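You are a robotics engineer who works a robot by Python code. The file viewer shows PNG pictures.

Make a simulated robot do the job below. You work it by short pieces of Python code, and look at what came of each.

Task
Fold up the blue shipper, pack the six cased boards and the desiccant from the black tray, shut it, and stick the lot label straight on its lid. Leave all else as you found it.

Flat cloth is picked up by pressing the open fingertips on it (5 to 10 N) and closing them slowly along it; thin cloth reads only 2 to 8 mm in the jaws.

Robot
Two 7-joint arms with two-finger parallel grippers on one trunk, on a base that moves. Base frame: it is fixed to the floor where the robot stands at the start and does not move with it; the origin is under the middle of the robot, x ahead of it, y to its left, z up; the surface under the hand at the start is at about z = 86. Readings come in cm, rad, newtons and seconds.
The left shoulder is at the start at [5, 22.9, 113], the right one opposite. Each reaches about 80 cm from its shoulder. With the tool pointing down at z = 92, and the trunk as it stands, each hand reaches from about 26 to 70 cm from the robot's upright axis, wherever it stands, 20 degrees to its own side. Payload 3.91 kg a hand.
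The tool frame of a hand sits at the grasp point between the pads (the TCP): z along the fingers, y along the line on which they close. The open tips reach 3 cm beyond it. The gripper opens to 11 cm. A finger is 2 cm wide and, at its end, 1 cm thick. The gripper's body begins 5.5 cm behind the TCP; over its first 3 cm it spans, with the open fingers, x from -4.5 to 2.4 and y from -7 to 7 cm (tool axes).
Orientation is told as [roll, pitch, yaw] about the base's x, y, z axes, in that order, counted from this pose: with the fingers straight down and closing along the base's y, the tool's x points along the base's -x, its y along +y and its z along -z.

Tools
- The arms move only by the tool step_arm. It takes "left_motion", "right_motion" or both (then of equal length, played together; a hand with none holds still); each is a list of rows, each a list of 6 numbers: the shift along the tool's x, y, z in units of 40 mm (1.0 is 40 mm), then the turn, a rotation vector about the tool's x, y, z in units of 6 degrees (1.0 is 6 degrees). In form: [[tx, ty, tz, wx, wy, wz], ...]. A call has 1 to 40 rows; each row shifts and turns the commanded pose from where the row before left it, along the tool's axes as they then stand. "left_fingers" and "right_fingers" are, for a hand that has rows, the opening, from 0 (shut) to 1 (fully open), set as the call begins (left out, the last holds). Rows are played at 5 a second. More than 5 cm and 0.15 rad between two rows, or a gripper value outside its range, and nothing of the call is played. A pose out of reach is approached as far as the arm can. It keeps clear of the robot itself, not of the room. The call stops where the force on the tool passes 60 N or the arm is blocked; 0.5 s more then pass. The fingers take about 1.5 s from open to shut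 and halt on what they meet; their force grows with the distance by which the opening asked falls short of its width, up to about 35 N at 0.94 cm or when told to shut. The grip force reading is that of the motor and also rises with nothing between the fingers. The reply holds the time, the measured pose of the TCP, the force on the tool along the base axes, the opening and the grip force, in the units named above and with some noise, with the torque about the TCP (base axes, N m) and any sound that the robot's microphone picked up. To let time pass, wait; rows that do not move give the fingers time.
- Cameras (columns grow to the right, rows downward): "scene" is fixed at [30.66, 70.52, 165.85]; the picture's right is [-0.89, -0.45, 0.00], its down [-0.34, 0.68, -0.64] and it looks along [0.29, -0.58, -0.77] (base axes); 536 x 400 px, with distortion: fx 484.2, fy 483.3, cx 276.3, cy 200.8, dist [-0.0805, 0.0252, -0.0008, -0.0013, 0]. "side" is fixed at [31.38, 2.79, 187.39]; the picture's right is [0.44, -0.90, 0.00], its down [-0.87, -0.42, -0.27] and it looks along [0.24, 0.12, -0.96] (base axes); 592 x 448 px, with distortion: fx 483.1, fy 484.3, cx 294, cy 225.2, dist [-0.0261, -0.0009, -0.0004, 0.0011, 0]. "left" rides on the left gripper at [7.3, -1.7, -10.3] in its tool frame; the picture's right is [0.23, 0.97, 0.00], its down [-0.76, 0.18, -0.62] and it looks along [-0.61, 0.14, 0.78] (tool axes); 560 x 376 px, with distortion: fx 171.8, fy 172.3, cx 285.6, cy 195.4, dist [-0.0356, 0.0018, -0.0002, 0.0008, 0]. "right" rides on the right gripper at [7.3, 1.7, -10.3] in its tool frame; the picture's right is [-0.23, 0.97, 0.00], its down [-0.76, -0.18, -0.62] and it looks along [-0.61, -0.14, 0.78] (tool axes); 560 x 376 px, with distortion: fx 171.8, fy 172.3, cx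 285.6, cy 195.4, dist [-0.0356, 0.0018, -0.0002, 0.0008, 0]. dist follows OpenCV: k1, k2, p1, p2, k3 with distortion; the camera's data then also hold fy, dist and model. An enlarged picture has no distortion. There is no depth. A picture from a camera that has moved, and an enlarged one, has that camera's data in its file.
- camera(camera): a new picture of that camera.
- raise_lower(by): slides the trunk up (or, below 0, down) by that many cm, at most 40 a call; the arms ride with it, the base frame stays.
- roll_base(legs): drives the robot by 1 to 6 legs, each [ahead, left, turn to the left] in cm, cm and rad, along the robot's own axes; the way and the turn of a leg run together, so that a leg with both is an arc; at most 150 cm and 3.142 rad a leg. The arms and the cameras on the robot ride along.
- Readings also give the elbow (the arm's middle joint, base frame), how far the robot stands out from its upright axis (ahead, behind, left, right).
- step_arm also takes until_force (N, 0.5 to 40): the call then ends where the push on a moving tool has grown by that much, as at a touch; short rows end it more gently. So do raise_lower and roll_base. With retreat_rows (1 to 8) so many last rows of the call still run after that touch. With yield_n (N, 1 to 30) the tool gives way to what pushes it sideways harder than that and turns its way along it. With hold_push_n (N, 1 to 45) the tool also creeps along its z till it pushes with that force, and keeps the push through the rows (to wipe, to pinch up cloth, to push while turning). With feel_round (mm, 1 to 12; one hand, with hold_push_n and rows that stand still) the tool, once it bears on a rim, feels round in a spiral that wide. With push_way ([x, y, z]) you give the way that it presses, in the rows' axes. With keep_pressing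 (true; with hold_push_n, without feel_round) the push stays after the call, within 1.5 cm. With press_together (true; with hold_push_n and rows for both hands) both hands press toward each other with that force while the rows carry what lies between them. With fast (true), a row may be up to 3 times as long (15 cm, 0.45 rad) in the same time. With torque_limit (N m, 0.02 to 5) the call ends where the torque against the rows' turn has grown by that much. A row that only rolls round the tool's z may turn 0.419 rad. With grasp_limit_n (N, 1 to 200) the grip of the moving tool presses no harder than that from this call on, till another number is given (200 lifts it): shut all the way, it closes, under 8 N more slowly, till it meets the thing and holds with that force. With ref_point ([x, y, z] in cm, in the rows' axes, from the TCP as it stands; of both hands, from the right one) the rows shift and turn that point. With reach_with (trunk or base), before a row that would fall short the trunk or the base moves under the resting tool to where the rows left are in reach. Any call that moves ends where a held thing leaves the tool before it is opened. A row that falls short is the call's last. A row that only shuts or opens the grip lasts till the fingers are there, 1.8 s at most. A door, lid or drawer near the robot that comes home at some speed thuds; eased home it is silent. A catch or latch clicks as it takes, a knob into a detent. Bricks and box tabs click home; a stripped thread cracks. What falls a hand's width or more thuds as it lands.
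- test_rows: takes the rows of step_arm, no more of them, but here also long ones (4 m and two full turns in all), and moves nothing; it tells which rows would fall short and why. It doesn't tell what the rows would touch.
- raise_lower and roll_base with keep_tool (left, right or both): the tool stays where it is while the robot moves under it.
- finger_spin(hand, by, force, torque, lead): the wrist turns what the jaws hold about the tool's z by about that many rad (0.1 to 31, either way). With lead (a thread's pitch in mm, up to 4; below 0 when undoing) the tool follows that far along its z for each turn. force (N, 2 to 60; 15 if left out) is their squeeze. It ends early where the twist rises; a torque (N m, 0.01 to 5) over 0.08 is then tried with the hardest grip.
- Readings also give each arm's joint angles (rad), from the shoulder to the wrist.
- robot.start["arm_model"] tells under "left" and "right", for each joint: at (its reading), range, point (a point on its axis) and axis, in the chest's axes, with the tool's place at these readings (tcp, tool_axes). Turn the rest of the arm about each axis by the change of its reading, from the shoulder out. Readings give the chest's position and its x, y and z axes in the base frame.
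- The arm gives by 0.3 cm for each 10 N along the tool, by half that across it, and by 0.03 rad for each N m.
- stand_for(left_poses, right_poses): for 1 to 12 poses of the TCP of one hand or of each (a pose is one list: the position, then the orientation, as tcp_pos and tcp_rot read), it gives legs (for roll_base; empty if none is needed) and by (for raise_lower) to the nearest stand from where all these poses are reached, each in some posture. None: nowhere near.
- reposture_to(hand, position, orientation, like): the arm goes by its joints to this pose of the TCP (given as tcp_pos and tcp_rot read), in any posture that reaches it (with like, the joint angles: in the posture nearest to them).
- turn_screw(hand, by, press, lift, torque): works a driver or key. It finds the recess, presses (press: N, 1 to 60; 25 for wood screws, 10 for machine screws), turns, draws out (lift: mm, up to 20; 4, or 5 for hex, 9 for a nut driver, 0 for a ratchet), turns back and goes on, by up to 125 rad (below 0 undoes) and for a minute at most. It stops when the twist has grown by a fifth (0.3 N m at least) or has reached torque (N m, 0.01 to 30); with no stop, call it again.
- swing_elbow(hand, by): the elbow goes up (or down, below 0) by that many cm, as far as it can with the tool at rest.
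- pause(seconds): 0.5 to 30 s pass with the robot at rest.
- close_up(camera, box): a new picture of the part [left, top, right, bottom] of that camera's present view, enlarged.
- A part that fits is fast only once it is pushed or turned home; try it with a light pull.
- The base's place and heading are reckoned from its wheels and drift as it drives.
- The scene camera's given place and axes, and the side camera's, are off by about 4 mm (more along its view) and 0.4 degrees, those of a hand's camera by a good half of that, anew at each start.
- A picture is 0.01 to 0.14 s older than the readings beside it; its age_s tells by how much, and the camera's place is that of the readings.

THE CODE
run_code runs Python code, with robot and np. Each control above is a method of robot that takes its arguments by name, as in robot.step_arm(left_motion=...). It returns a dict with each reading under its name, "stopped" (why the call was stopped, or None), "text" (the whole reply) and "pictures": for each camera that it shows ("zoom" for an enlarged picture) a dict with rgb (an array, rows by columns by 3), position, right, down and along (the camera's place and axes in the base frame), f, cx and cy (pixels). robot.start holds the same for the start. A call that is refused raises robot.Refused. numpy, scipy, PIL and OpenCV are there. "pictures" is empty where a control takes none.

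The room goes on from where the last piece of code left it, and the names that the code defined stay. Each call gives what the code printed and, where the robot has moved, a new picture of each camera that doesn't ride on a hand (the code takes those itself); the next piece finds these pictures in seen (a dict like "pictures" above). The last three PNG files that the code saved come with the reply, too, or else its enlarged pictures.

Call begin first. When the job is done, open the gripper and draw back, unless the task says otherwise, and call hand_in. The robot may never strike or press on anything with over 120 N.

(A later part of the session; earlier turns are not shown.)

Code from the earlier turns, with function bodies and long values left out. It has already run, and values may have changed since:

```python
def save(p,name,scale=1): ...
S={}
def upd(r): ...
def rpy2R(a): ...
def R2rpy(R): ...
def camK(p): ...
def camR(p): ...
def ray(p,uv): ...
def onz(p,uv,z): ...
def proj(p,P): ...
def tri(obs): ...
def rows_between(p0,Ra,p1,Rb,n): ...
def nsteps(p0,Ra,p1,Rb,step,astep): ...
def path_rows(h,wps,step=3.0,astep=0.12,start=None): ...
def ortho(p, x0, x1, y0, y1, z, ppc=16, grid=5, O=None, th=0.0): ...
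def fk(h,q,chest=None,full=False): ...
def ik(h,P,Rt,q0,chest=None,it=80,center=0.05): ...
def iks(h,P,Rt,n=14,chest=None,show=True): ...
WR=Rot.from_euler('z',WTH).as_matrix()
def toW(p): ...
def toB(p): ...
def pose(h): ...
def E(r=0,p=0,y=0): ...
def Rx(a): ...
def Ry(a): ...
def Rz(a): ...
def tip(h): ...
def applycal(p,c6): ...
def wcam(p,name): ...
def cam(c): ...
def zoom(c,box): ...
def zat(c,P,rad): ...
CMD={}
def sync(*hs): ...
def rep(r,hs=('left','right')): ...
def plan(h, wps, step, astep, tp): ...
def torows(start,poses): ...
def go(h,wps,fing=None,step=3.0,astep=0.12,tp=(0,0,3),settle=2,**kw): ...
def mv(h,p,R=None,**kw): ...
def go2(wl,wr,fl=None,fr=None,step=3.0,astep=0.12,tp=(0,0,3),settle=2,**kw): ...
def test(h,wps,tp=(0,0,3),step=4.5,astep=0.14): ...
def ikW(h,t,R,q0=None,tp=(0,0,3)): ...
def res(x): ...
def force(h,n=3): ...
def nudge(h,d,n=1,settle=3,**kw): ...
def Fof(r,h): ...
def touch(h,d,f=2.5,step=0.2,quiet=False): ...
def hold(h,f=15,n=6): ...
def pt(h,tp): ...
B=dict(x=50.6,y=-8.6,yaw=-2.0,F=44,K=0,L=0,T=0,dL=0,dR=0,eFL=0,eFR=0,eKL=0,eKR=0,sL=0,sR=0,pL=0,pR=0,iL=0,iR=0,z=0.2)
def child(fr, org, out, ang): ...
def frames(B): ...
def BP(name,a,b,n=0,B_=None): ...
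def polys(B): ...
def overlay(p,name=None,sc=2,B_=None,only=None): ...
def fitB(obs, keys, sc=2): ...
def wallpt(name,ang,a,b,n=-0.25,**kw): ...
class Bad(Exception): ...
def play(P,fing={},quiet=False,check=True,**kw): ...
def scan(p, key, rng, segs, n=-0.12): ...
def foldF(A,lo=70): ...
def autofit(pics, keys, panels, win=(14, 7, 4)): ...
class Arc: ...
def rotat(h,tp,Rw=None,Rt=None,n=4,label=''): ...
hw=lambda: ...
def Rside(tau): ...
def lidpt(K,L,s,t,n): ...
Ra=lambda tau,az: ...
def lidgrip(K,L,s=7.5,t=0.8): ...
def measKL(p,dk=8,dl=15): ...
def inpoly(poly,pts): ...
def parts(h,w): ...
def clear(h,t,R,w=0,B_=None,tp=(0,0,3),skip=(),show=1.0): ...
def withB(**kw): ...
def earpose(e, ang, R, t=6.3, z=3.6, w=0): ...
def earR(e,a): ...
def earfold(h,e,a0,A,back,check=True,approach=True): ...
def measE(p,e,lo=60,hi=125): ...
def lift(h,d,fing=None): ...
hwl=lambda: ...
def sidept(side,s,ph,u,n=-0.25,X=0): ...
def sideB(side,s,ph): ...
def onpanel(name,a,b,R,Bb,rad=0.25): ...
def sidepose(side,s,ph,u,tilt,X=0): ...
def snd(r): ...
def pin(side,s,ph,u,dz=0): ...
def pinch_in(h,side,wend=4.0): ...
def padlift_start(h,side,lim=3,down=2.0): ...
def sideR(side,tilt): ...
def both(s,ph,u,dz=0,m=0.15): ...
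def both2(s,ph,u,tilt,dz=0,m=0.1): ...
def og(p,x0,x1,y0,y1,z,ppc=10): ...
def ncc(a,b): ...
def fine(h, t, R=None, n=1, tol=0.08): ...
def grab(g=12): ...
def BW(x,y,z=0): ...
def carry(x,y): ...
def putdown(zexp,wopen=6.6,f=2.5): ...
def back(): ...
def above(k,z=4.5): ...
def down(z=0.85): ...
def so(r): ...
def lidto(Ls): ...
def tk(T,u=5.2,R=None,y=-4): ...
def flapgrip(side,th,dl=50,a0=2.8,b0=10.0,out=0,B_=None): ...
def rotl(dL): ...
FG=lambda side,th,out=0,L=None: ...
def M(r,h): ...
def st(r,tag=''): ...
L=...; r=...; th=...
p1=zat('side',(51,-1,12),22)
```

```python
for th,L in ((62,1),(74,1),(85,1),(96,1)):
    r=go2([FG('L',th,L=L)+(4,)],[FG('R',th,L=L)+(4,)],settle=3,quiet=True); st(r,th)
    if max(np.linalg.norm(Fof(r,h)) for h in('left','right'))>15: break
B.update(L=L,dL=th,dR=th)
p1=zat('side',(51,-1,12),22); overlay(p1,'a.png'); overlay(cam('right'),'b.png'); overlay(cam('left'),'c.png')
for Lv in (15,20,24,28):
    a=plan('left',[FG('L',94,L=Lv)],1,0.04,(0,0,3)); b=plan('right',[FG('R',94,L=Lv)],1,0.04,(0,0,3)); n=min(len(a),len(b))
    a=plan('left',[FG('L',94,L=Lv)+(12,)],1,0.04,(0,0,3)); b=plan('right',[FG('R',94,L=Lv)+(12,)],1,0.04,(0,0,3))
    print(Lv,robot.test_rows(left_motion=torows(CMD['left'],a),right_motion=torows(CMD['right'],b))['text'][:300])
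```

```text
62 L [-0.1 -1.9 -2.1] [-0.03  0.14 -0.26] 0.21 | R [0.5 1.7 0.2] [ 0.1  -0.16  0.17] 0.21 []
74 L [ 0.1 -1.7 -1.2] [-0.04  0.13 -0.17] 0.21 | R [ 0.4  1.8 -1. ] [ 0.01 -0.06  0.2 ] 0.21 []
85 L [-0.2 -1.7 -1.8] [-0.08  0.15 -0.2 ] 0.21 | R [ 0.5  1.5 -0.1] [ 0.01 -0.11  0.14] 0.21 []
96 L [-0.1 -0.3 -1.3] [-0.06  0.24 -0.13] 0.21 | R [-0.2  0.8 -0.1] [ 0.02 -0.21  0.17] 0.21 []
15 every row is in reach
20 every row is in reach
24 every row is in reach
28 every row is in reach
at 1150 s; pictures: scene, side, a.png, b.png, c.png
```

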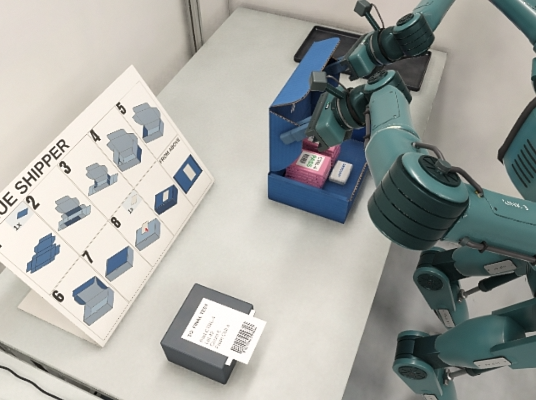

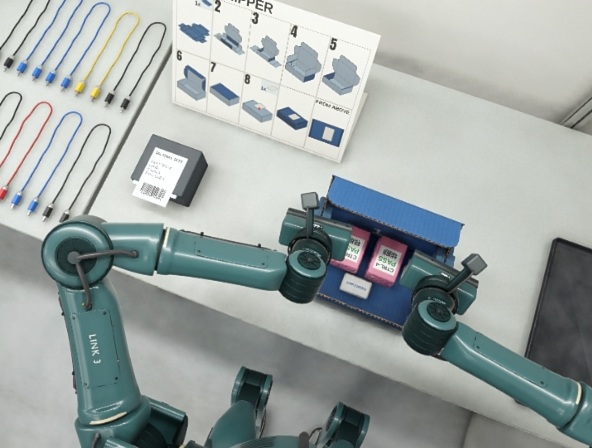

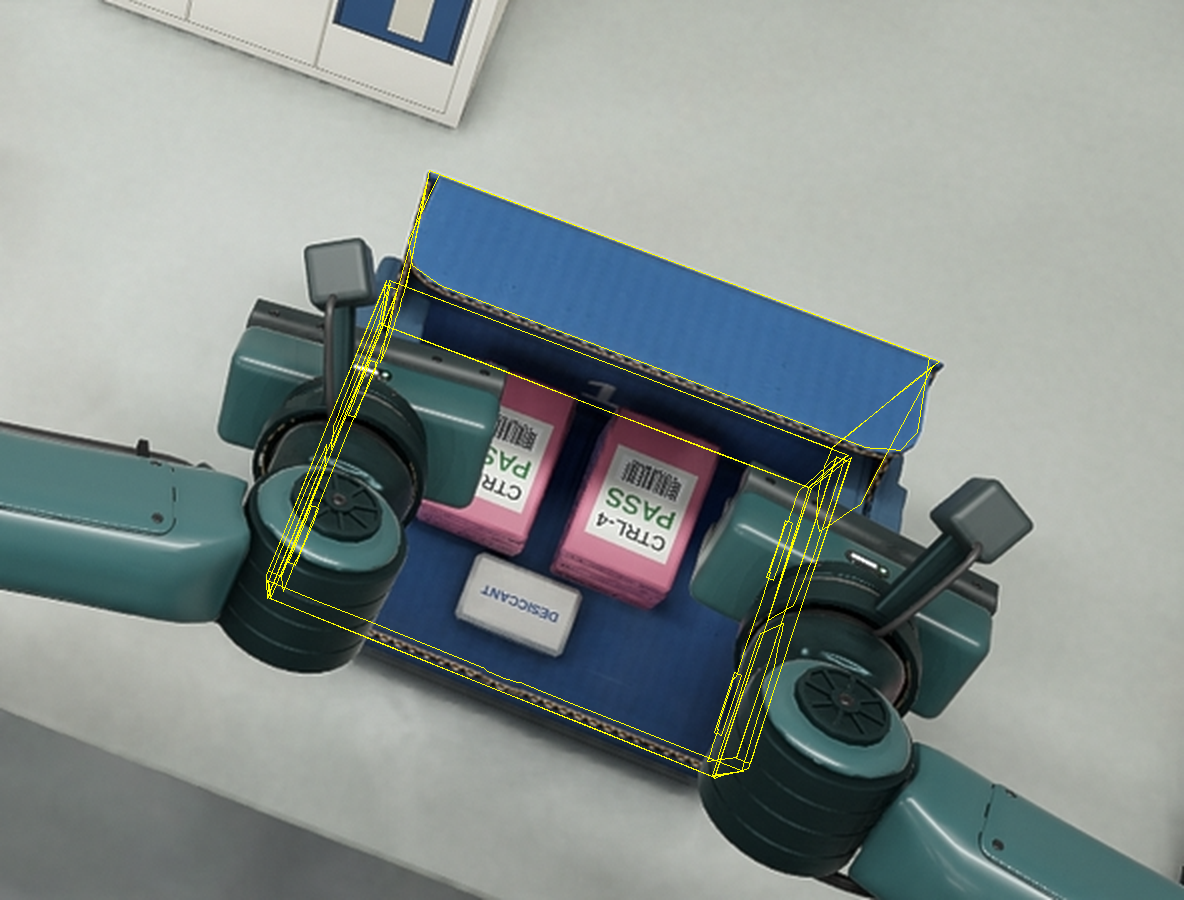

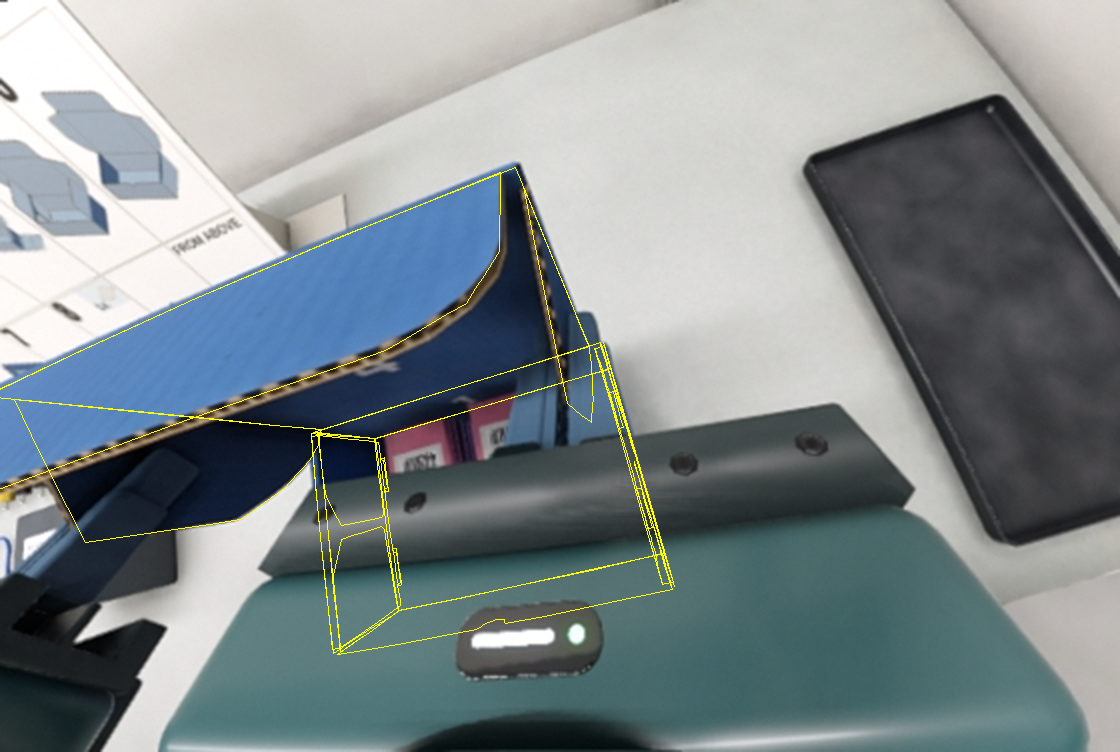

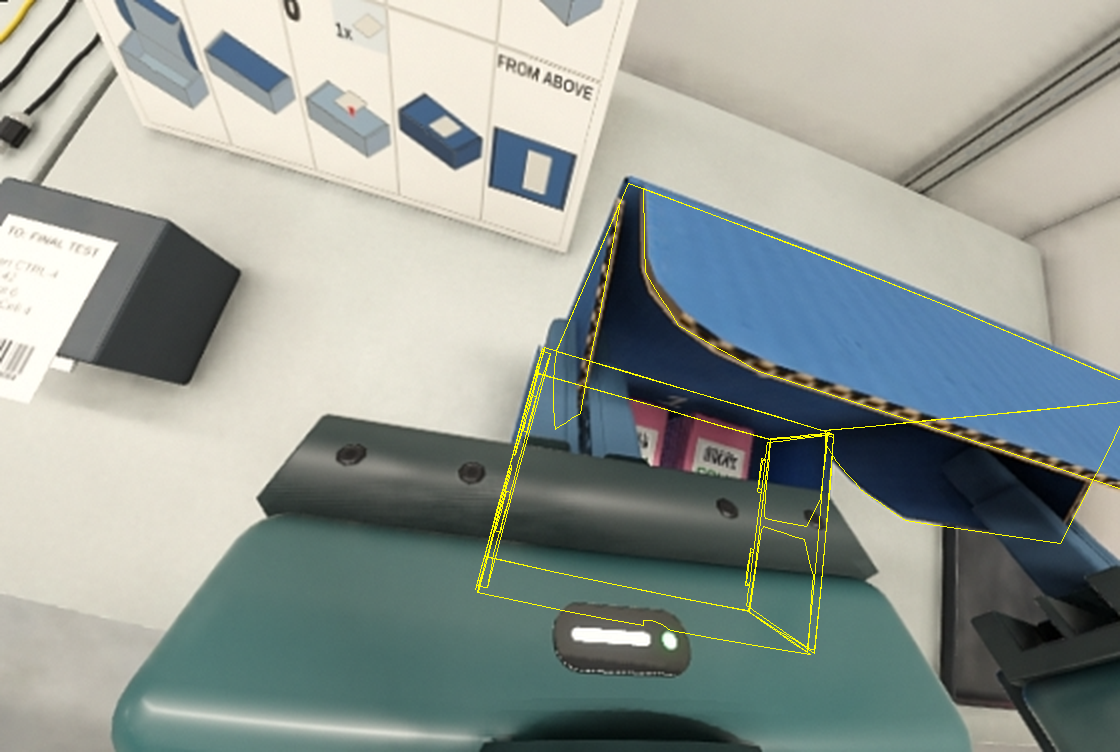

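```python
def test2(wl,wr):
    a=plan('left',wl,3,0.12,(0,0,3)); b=plan('right',wr,3,0.12,(0,0,3))
    return robot.test_rows(left_motion=torows(CMD['left'],a),right_motion=torows(CMD['right'],b))['text'][:420]
for Lv in (28,33,38,43):
    w={}
    for s in 'LR':
        w[s]=[FG(s,94,L=l)+(2,) for l in np.linspace(1,Lv,7)[1:]]
        t1,R1=flapgrip(s,94,dl=35,a0=7.5,b0=13,B_=withB(L=Lv))
        w[s]+= [FG(s,94,out=3,L=Lv)+(3,),(t1,R1,4)]
    print(Lv,test2(w['L'],w['R']))
print(S['chest position'] if 'chest position' in S else [k for k in S])
```

```text
28 every row is in reach
33 right hand would fall short: row 19 (row 19: joint 4 at its end (1 is at the shoulder); short by 0.6 cm and 0.052 rad; the last pose is in reach with the trunk moved by 5.0 cm; with reach_with the robot looks for a place from which the rows are in reach)
38 right hand would fall short: row 19 (row 19: joint 4 at its end (1 is at the shoulder); short by 0.6 cm and 0.052 rad; the last pose is in reach with the trunk moved by 5.0 cm; with reach_with the robot looks for a place from which the rows are in reach)
43 left hand would fall short: row 12 (row 12: joint 3, 5 at its end (1 is at the shoulder); short by 0.9 cm and 0.07 rad; another posture of the arm reaches the last pose; with reach_with the robot looks for a place from which the rows are in reach)
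right hand would fall short: row 11, 12, 19 (row 11: joint 3, 5 at its end (1 is at the shoulder); short by 0.4 cm and 0.035 rad; the last pose is in reach with the trunk m
[5.89, -5.15, 112.88]
at 1150 s; pictures: scene, side
```

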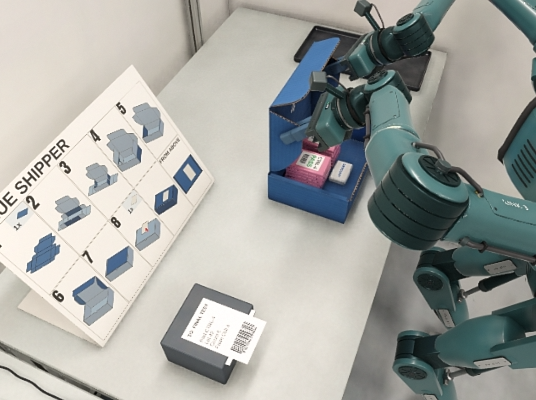

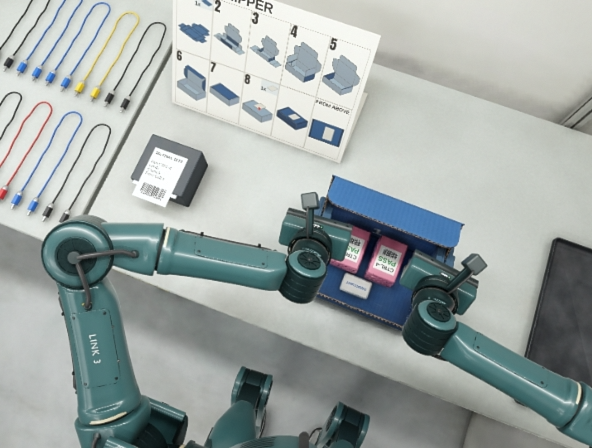

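```python
B0=dict(B); B['x']+=4.5
w={}
for Lv in (40,44):
    for s in 'LR':
        w[s]=[FG(s,95,L=1)+(2,)]+[FG(s,94,L=l)+(2,) for l in np.linspace(1,Lv,7)[1:]]
        t1,R1=flapgrip(s,94,dl=38,a0=7.5,b0=13,B_=withB(L=Lv))
        w[s]+= [FG(s,94,out=3,L=Lv)+(3,),(t1,R1,4)]
    print(Lv,test2(w['L'],w['R']))
r=go2([FG('L',95,L=1)+(14,)],[FG('R',95,L=1)+(14,)],settle=3,quiet=True); st(r,'slid')
for L in (8,15,22,28):
    r=go2([FG('L',95,L=L)+(4,)],[FG('R',95,L=L)+(4,)],settle=3,quiet=True); st(r,L)
    if max(np.linalg.norm(Fof(r,h)) for h in('left','right'))>12: break
B.update(L=L,dL=95,dR=95)
p1=zat('side',(54,-1,10),22); overlay(p1,'a.png'); overlay(cam('right'),'b.png'); overlay(zat('scene',(54,-1,10),20),'c.png')
```

```text
40 left hand would fall short: row 14 (row 14: joint 3, 5 at its end (1 is at the shoulder); short by 0.6 cm and 0.052 rad; another posture of the arm reaches the last pose; with reach_with the robot looks for a place from which the rows are in reach)
right hand would fall short: row 13, 14 (row 13: joint 3, 5 at its end (1 is at the shoulder); short by 0.3 cm and 0.017 rad; another posture of the arm reaches the last p
44 left hand would fall short: row 13, 14 (row 13: joint 3, 5 at its end (1 is at the shoulder); short by 0.9 cm and 0.07 rad; another posture of the arm reaches the last pose; with reach_with the robot looks for a place from which the rows are in reach)
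right hand would fall short: row 12, 13, 14 (row 12: joint 3, 5 at its end (1 is at the shoulder); short by 0.3 cm and 0.017 rad; another posture of the arm reaches the
slid L [-0.7 -0.9 -0.8] [-0.27  0.1  -0.1 ] 0.21 | R [ 0.1  0.6 -0.9] [ 0.02 -0.07  0.07] 0.21 []
8 L [-0.6 -0.8 -0.2] [-0.15  0.19 -0.11] 0.21 | R [0.5 0.7 0.1] [-0.08 -0.04  0.1 ] 0.21 []
15 L [-0.3 -1.9 -1.5] [-0.08  0.19 -0.16] 0.21 | R [1.  1.7 0.2] [-0.04 -0.06  0.18] 0.21 []
22 L [ 0.1  0.1 -1.4] [-0.08  0.26 -0.11] 0.21 | R [ 0.8  1.3 -0.1] [-0.07 -0.02  0.06] 0.21 []
28 L [-0.7 -0.5  0.3] [-0.09  0.25 -0.19] 0.21 | R [0.5 0.9 0.1] [-0.06 -0.    0.1 ] 0.21 []
at 1159 s; pictures: scene, side, a.png, b.png, c.png
```

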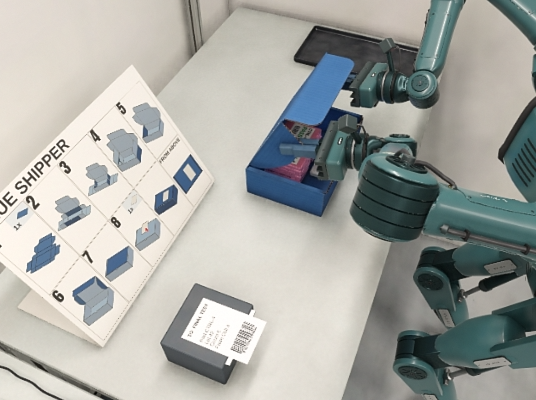

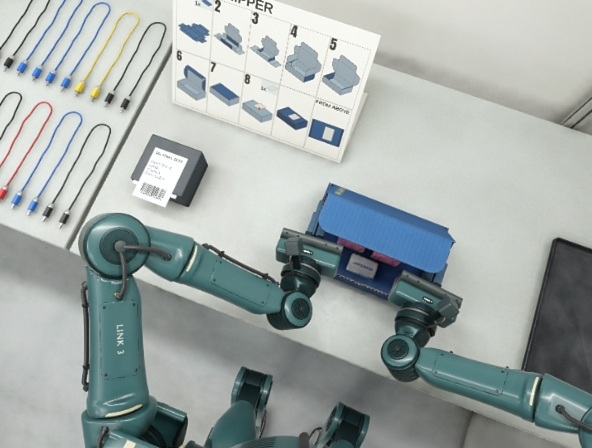

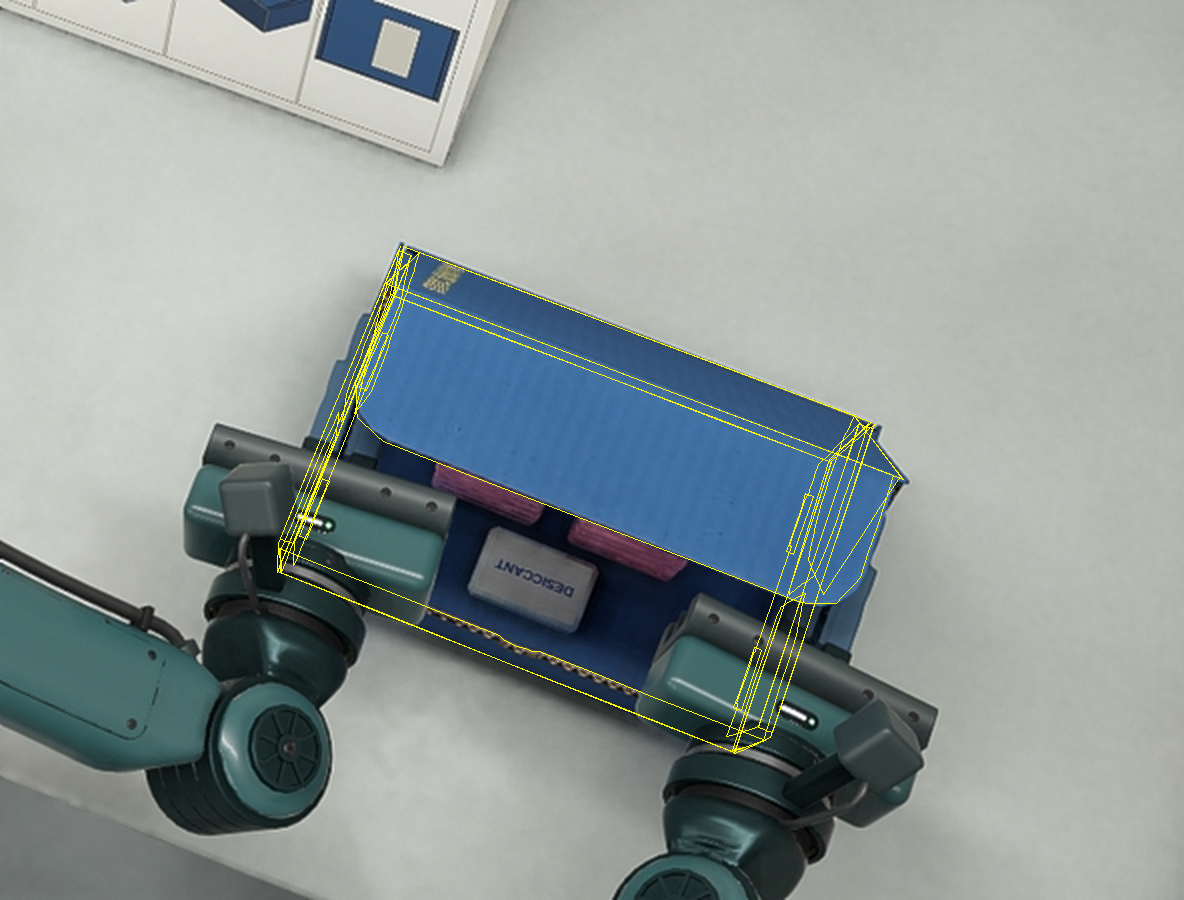

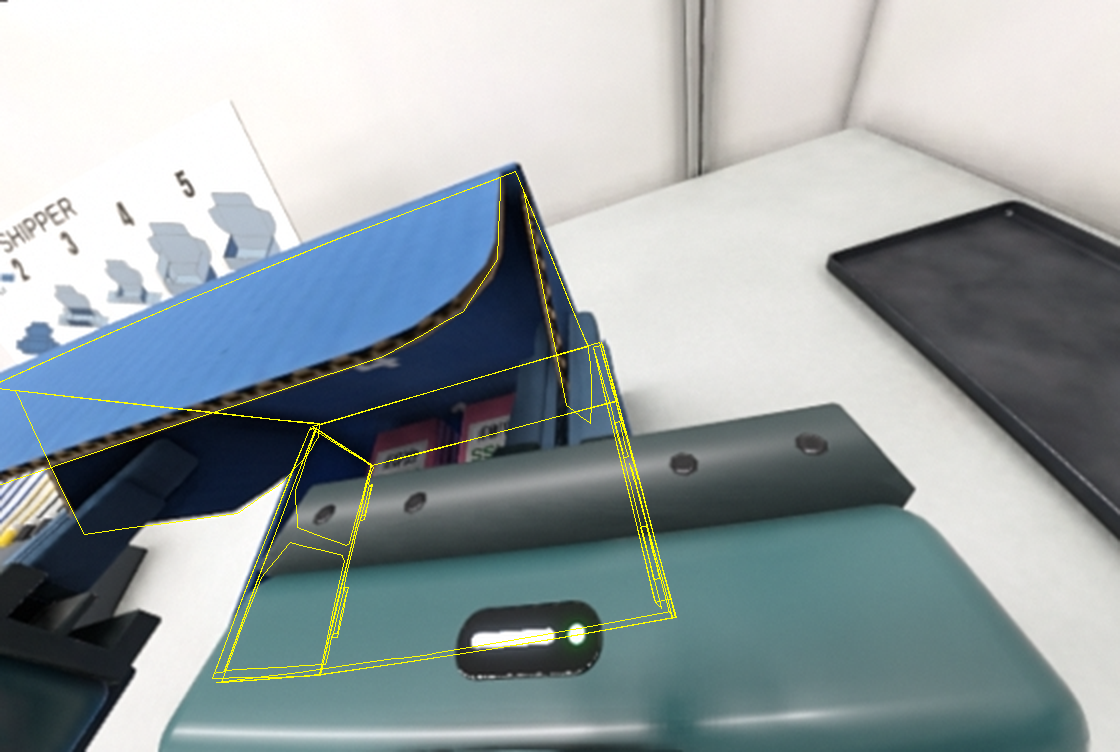

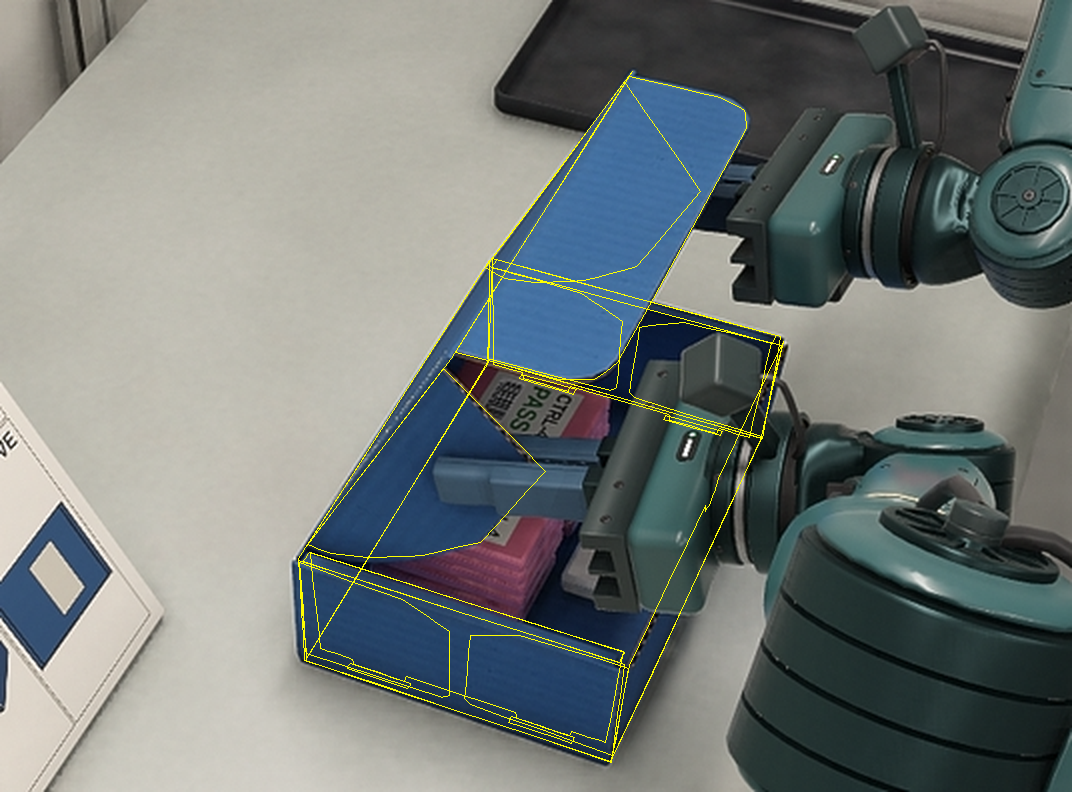

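```python
best=28
for Lv in (32,35,37,39):
    for s in 'LR':
        w[s]=[FG(s,94,L=l)+(2,) for l in np.linspace(28,Lv,4)[1:]]
        t1,R1=flapgrip(s,94,dl=42,a0=7.5,b0=13,B_=withB(L=Lv))
        w[s]+= [(t1,R1,6)]
    tx=test2(w['L'],w['R']); print(Lv,tx[:100])
    if 'every row' in tx: best=Lv
for L in np.linspace(28,best,3)[1:]:
    r=go2([FG('L',94,L=L)+(4,)],[FG('R',94,L=L)+(4,)],settle=3,quiet=True); st(r,L)
B.update(L=best,dL=94,dR=94)
overlay(zat('scene',(56,8,10),12),'c.png'); overlay(cam('right'),'b.png')
print(S['left_joint angles'],S['right_joint angles'])
```

```text
32 every row is in reach
35 every row is in reach
37 right hand would fall short: row 6 (row 6: joint 3, 5 at its end (1 is at the shoulder); short by 0.
39 left hand would fall short: row 5 (row 5: joint 3, 5 at its end (1 is at the shoulder); short by 0.4
31.5 L [-0.3 -0.4  0. ] [-0.16  0.2  -0.22] 0.21 | R [-0.   0.8 -0. ] [-0.05  0.02  0.11] 0.21 []
35.0 L [-0.5 -0.8 -1.5] [-0.15  0.19 -0.3 ] 0.21 | R [0.9 1.1 0.4] [0.01 0.04 0.08] 0.21 []
[2.129, 0.133, -2.546, 2.168, -2.859, 1.545, 2.613] [2.124, 0.204, -2.559, 2.217, -2.862, 1.599, 2.604]
at 1163 s; pictures: scene, side, c.png, b.png
```

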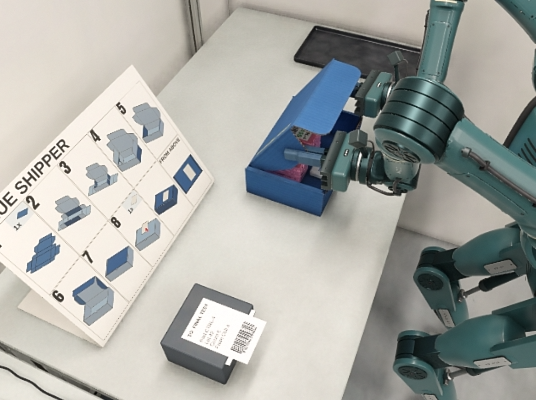

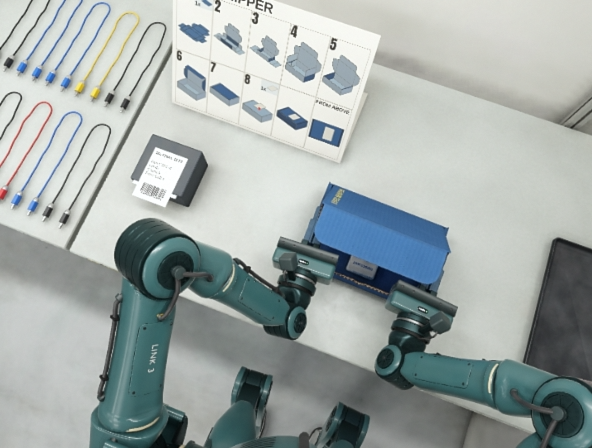

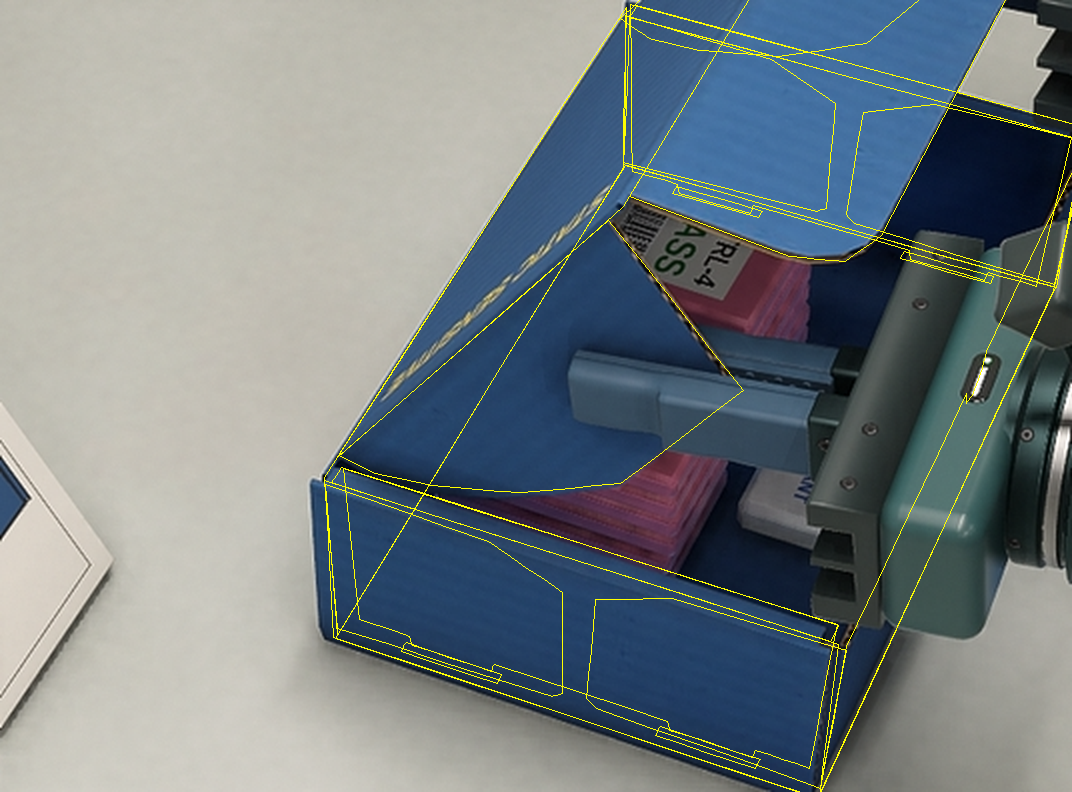

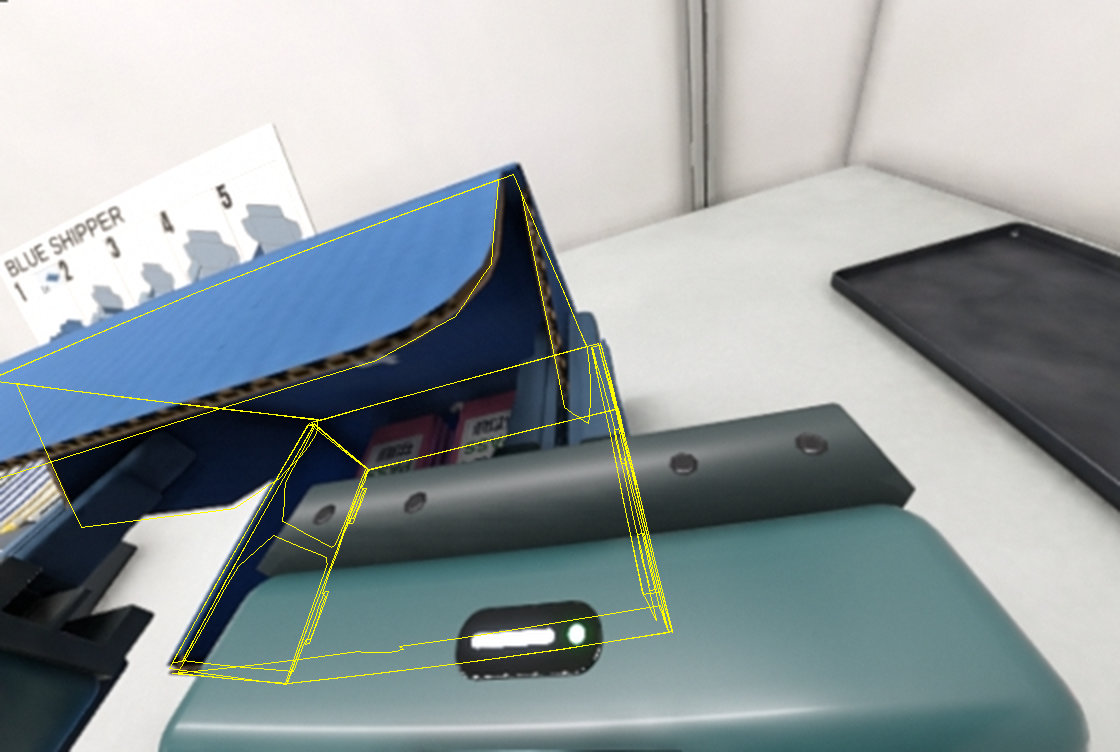

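```python
r=go2([(None,None,1)],[(None,None,1)],fl=0.2,fr=0.2,settle=7,quiet=True); st(r,'open')
p1=zat('side',(54,-1,10),22); p2=zat('scene',(55,0,10),18); p3=cam('right'); p4=cam('left')
autofit([p1,p2,p3,p4],['x','y','yaw','L','T','dL','dR'],['L','T','dL','dR'])
overlay(p2,'a.png'); overlay(p3,'b.png'); overlay(p4,'c.png')
```

```text
open L [0.1 0.4 0.4] [-0.03  0.    0.02] 2.21 | R [ 0.2 -0.6  0.7] [-0.01 -0.04  0.01] 2.2 []
{'x': 53.28, 'y': -0.99, 'yaw': -1.53, 'L': 31.93, 'T': 80.76, 'dL': 82.48, 'dR': 83.61} n 254 med px 1.23
at 1165 s; pictures: scene, side, a.png, b.png, c.png
```

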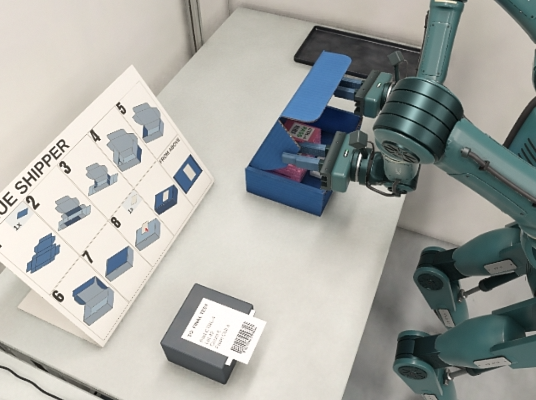

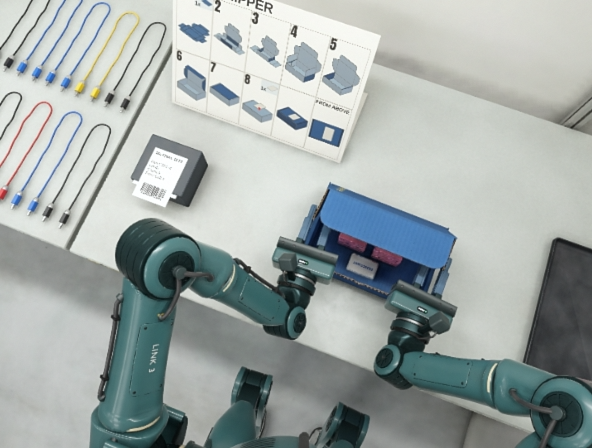

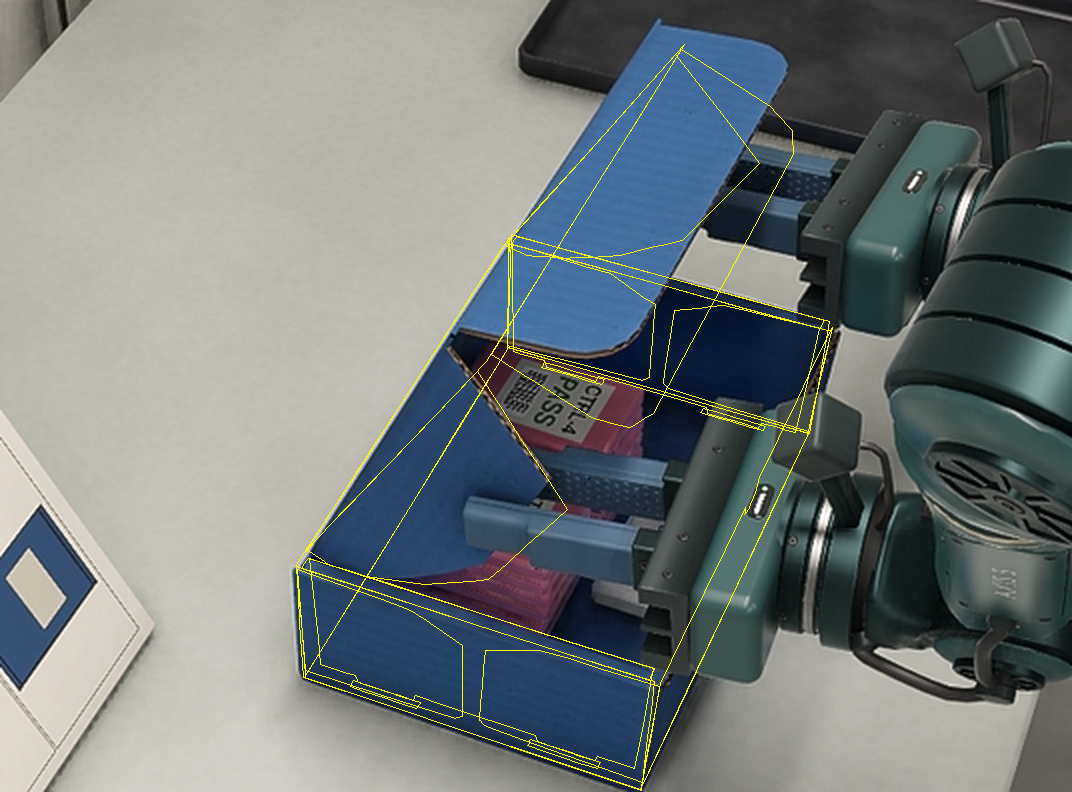

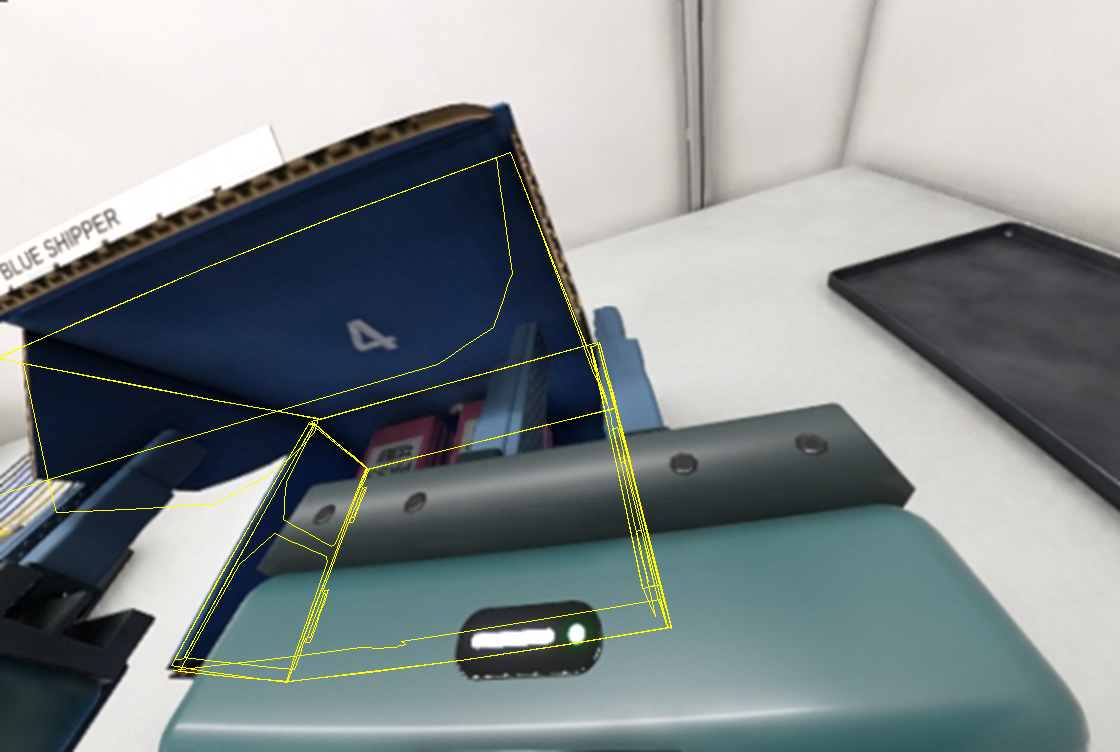

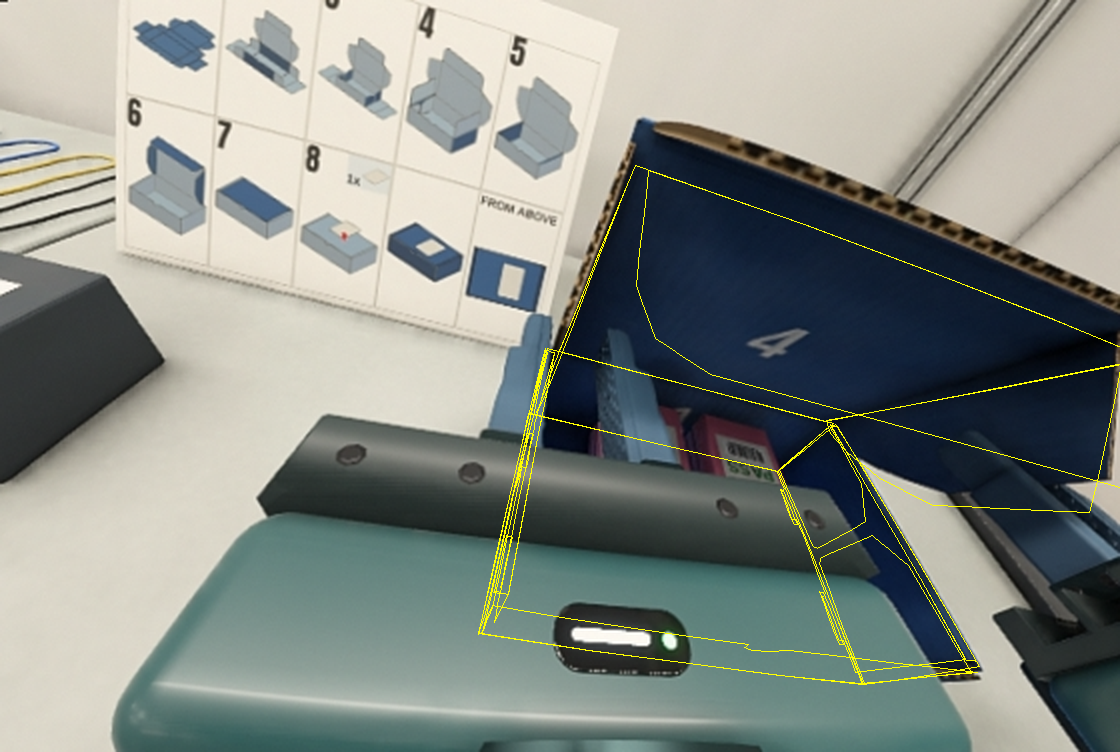

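```python
B.update(L=24,T=62,dL=82,dR=82)
autofit([p1,p2,p3,p4],['x','y','yaw','L','T','dL','dR'],['L','T','dL','dR'])
overlay(p2,'a.png'); overlay(p3,'b.png')
for dl,a0,b0 in ((38,4.2,10.3),(35,4.6,10.6),(32,5,10.6)):
    for h,s in(('left','L'),('right','R')):
        t,R=flapgrip(s,93,dl=dl,a0=a0,b0=b0); print(dl,t.round(1),tip(h).round(1),clear(h,t,R,0.25,withB(**{'d'+s:93}),skip=('d'+s,),show=2))
```

```text
{'x': 53.05, 'y': -0.93, 'yaw': -1.68, 'L': 25.11, 'T': 62.1, 'dL': 83.92, 'dR': 84.3} n 531 med px 0.98
38 [53.8 10.6 15.3] [53.8 10.6 14.5] [(1.5, 'body', 'T')]
38 [ 53.1 -12.5  15.3] [ 53.2 -12.5  14.5] [(1.5, 'body', 'T')]
35 [53.3 10.6 15.4] [53.8 10.6 14.5] [(1.2, 'body', 'T')]
35 [ 52.7 -12.5  15.4] [ 53.2 -12.5  14.5] [(1.2, 'body', 'T')]
32 [53.  10.6 15.2] [53.8 10.6 14.5] [(1.2, 'body', 'T')]
32 [ 52.3 -12.4  15.2] [ 53.2 -12.5  14.5] [(1.2, 'body', 'T')]
at 1165 s; pictures: a.png, b.png
```

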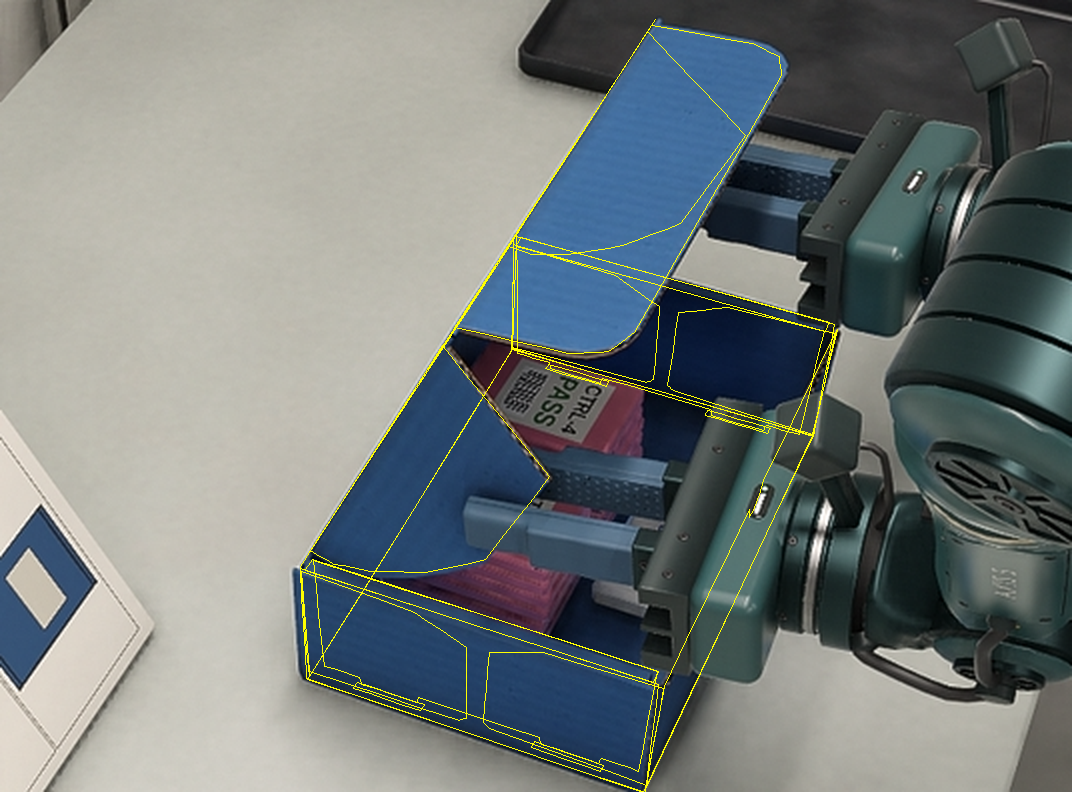

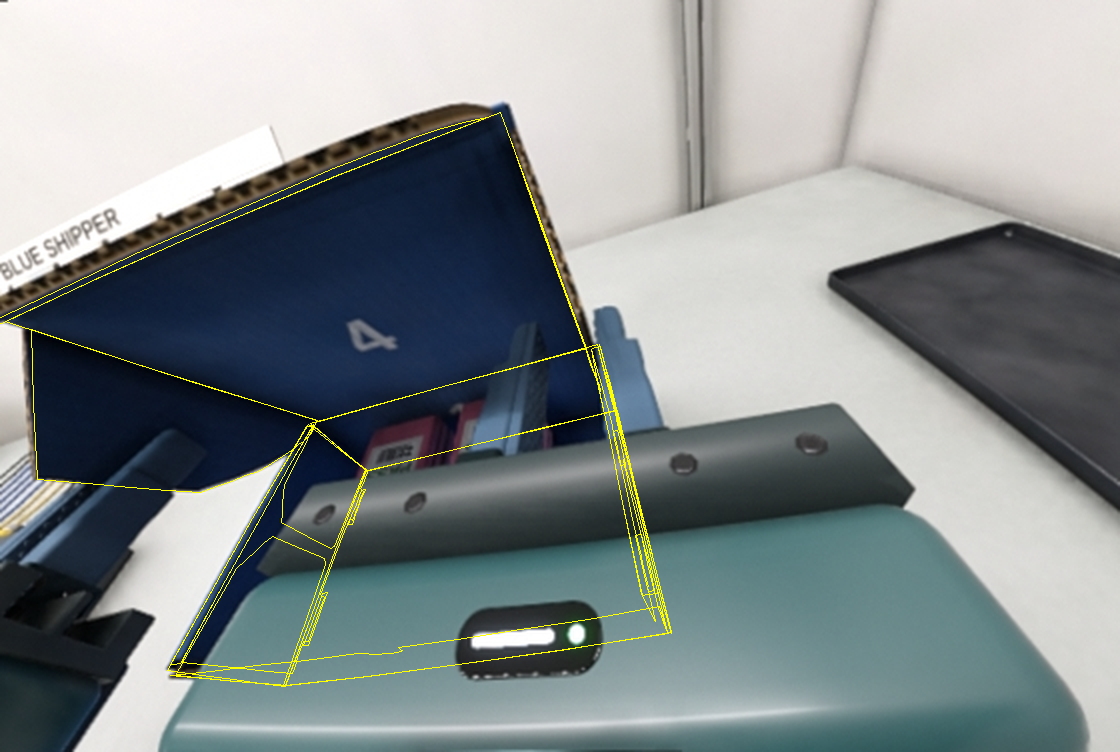

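```python
B.update(L=24.5)
FG2=lambda side,th,L,out=0,dl=36: flapgrip(side,th,dl=dl,a0=4.4,b0=10.4,out=out,B_=withB(L=L))
def outpath(s,Lv):
    sg=1 if s=='L' else -1
    t,R=FG2(s,92,Lv); t1=t-R[:,2]*3.8+[0,0,0.3]; R1=Ry(8)@R
    return [(t1,R,4),(t1+[0,sg*5,0.5],R,3),(t1+[0,sg*11,4],Rz(sg*-10)@Ry(20)@R,5)]
best=None
for Lv in (42,45,47,49):
    for s in 'LR':
        w[s]=[FG2(s,93,24.5)+(5,)]+[FG2(s,93,l)+(2,) for l in np.linspace(24.5,Lv,5)[1:]]+outpath(s,Lv)
    tx=test2(w['L'],w['R']); print(Lv,tx[:200])
    if 'every row' in tx: best=Lv
r=go2([FG2('L',93,24.5)],[FG2('R',93,24.5)],step=0.5,astep=0.04,settle=3,quiet=True); st(r,'tipped')
p2=zat('scene',(55,0,10),18); p3=cam('right'); p4=cam('left')
autofit([p2,p3,p4],['L','dL','dR'],['L','T','dL','dR'])
overlay(p2,'a.png'); overlay(p3,'b.png')
```

```text
42 left hand would fall short: row 19, 20 (row 19: joint 3, 5 at its end (1 is at the shoulder); short by 0.8 cm and 0.0 rad; another posture of the arm reaches the last pose; with reach_with the robot l
45 left hand would fall short: row 18, 19, 20 (row 18: joint 3, 5 at its end (1 is at the shoulder); short by 0.7 cm and 0.0 rad; another posture of the arm reaches the last pose; with reach_with the rob
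47 left hand would fall short: row 13, 18, 19, 20 (row 13: joint 3, 5 at its end (1 is at the shoulder); short by 0.5 cm and 0.035 rad; another posture of the arm reaches the last pose; with reach_with t
49 left hand would fall short: row 13, 18, 19, 20, 22 (row 13: joint 3, 5 at its end (1 is at the shoulder); short by 0.9 cm and 0.052 rad; another posture of the arm reaches the last pose; with reach_wi
tipped L [0.  0.3 0. ] [0.01 0.01 0.  ] 2.21 | R [-0.2 -0.6  0. ] [0.   0.01 0.02] 2.2 []
{'L': 24.59, 'dL': 87.15, 'dR': 84.39} n 168 med px 1.97
at 1168 s; pictures: scene, side, a.png, b.png
```

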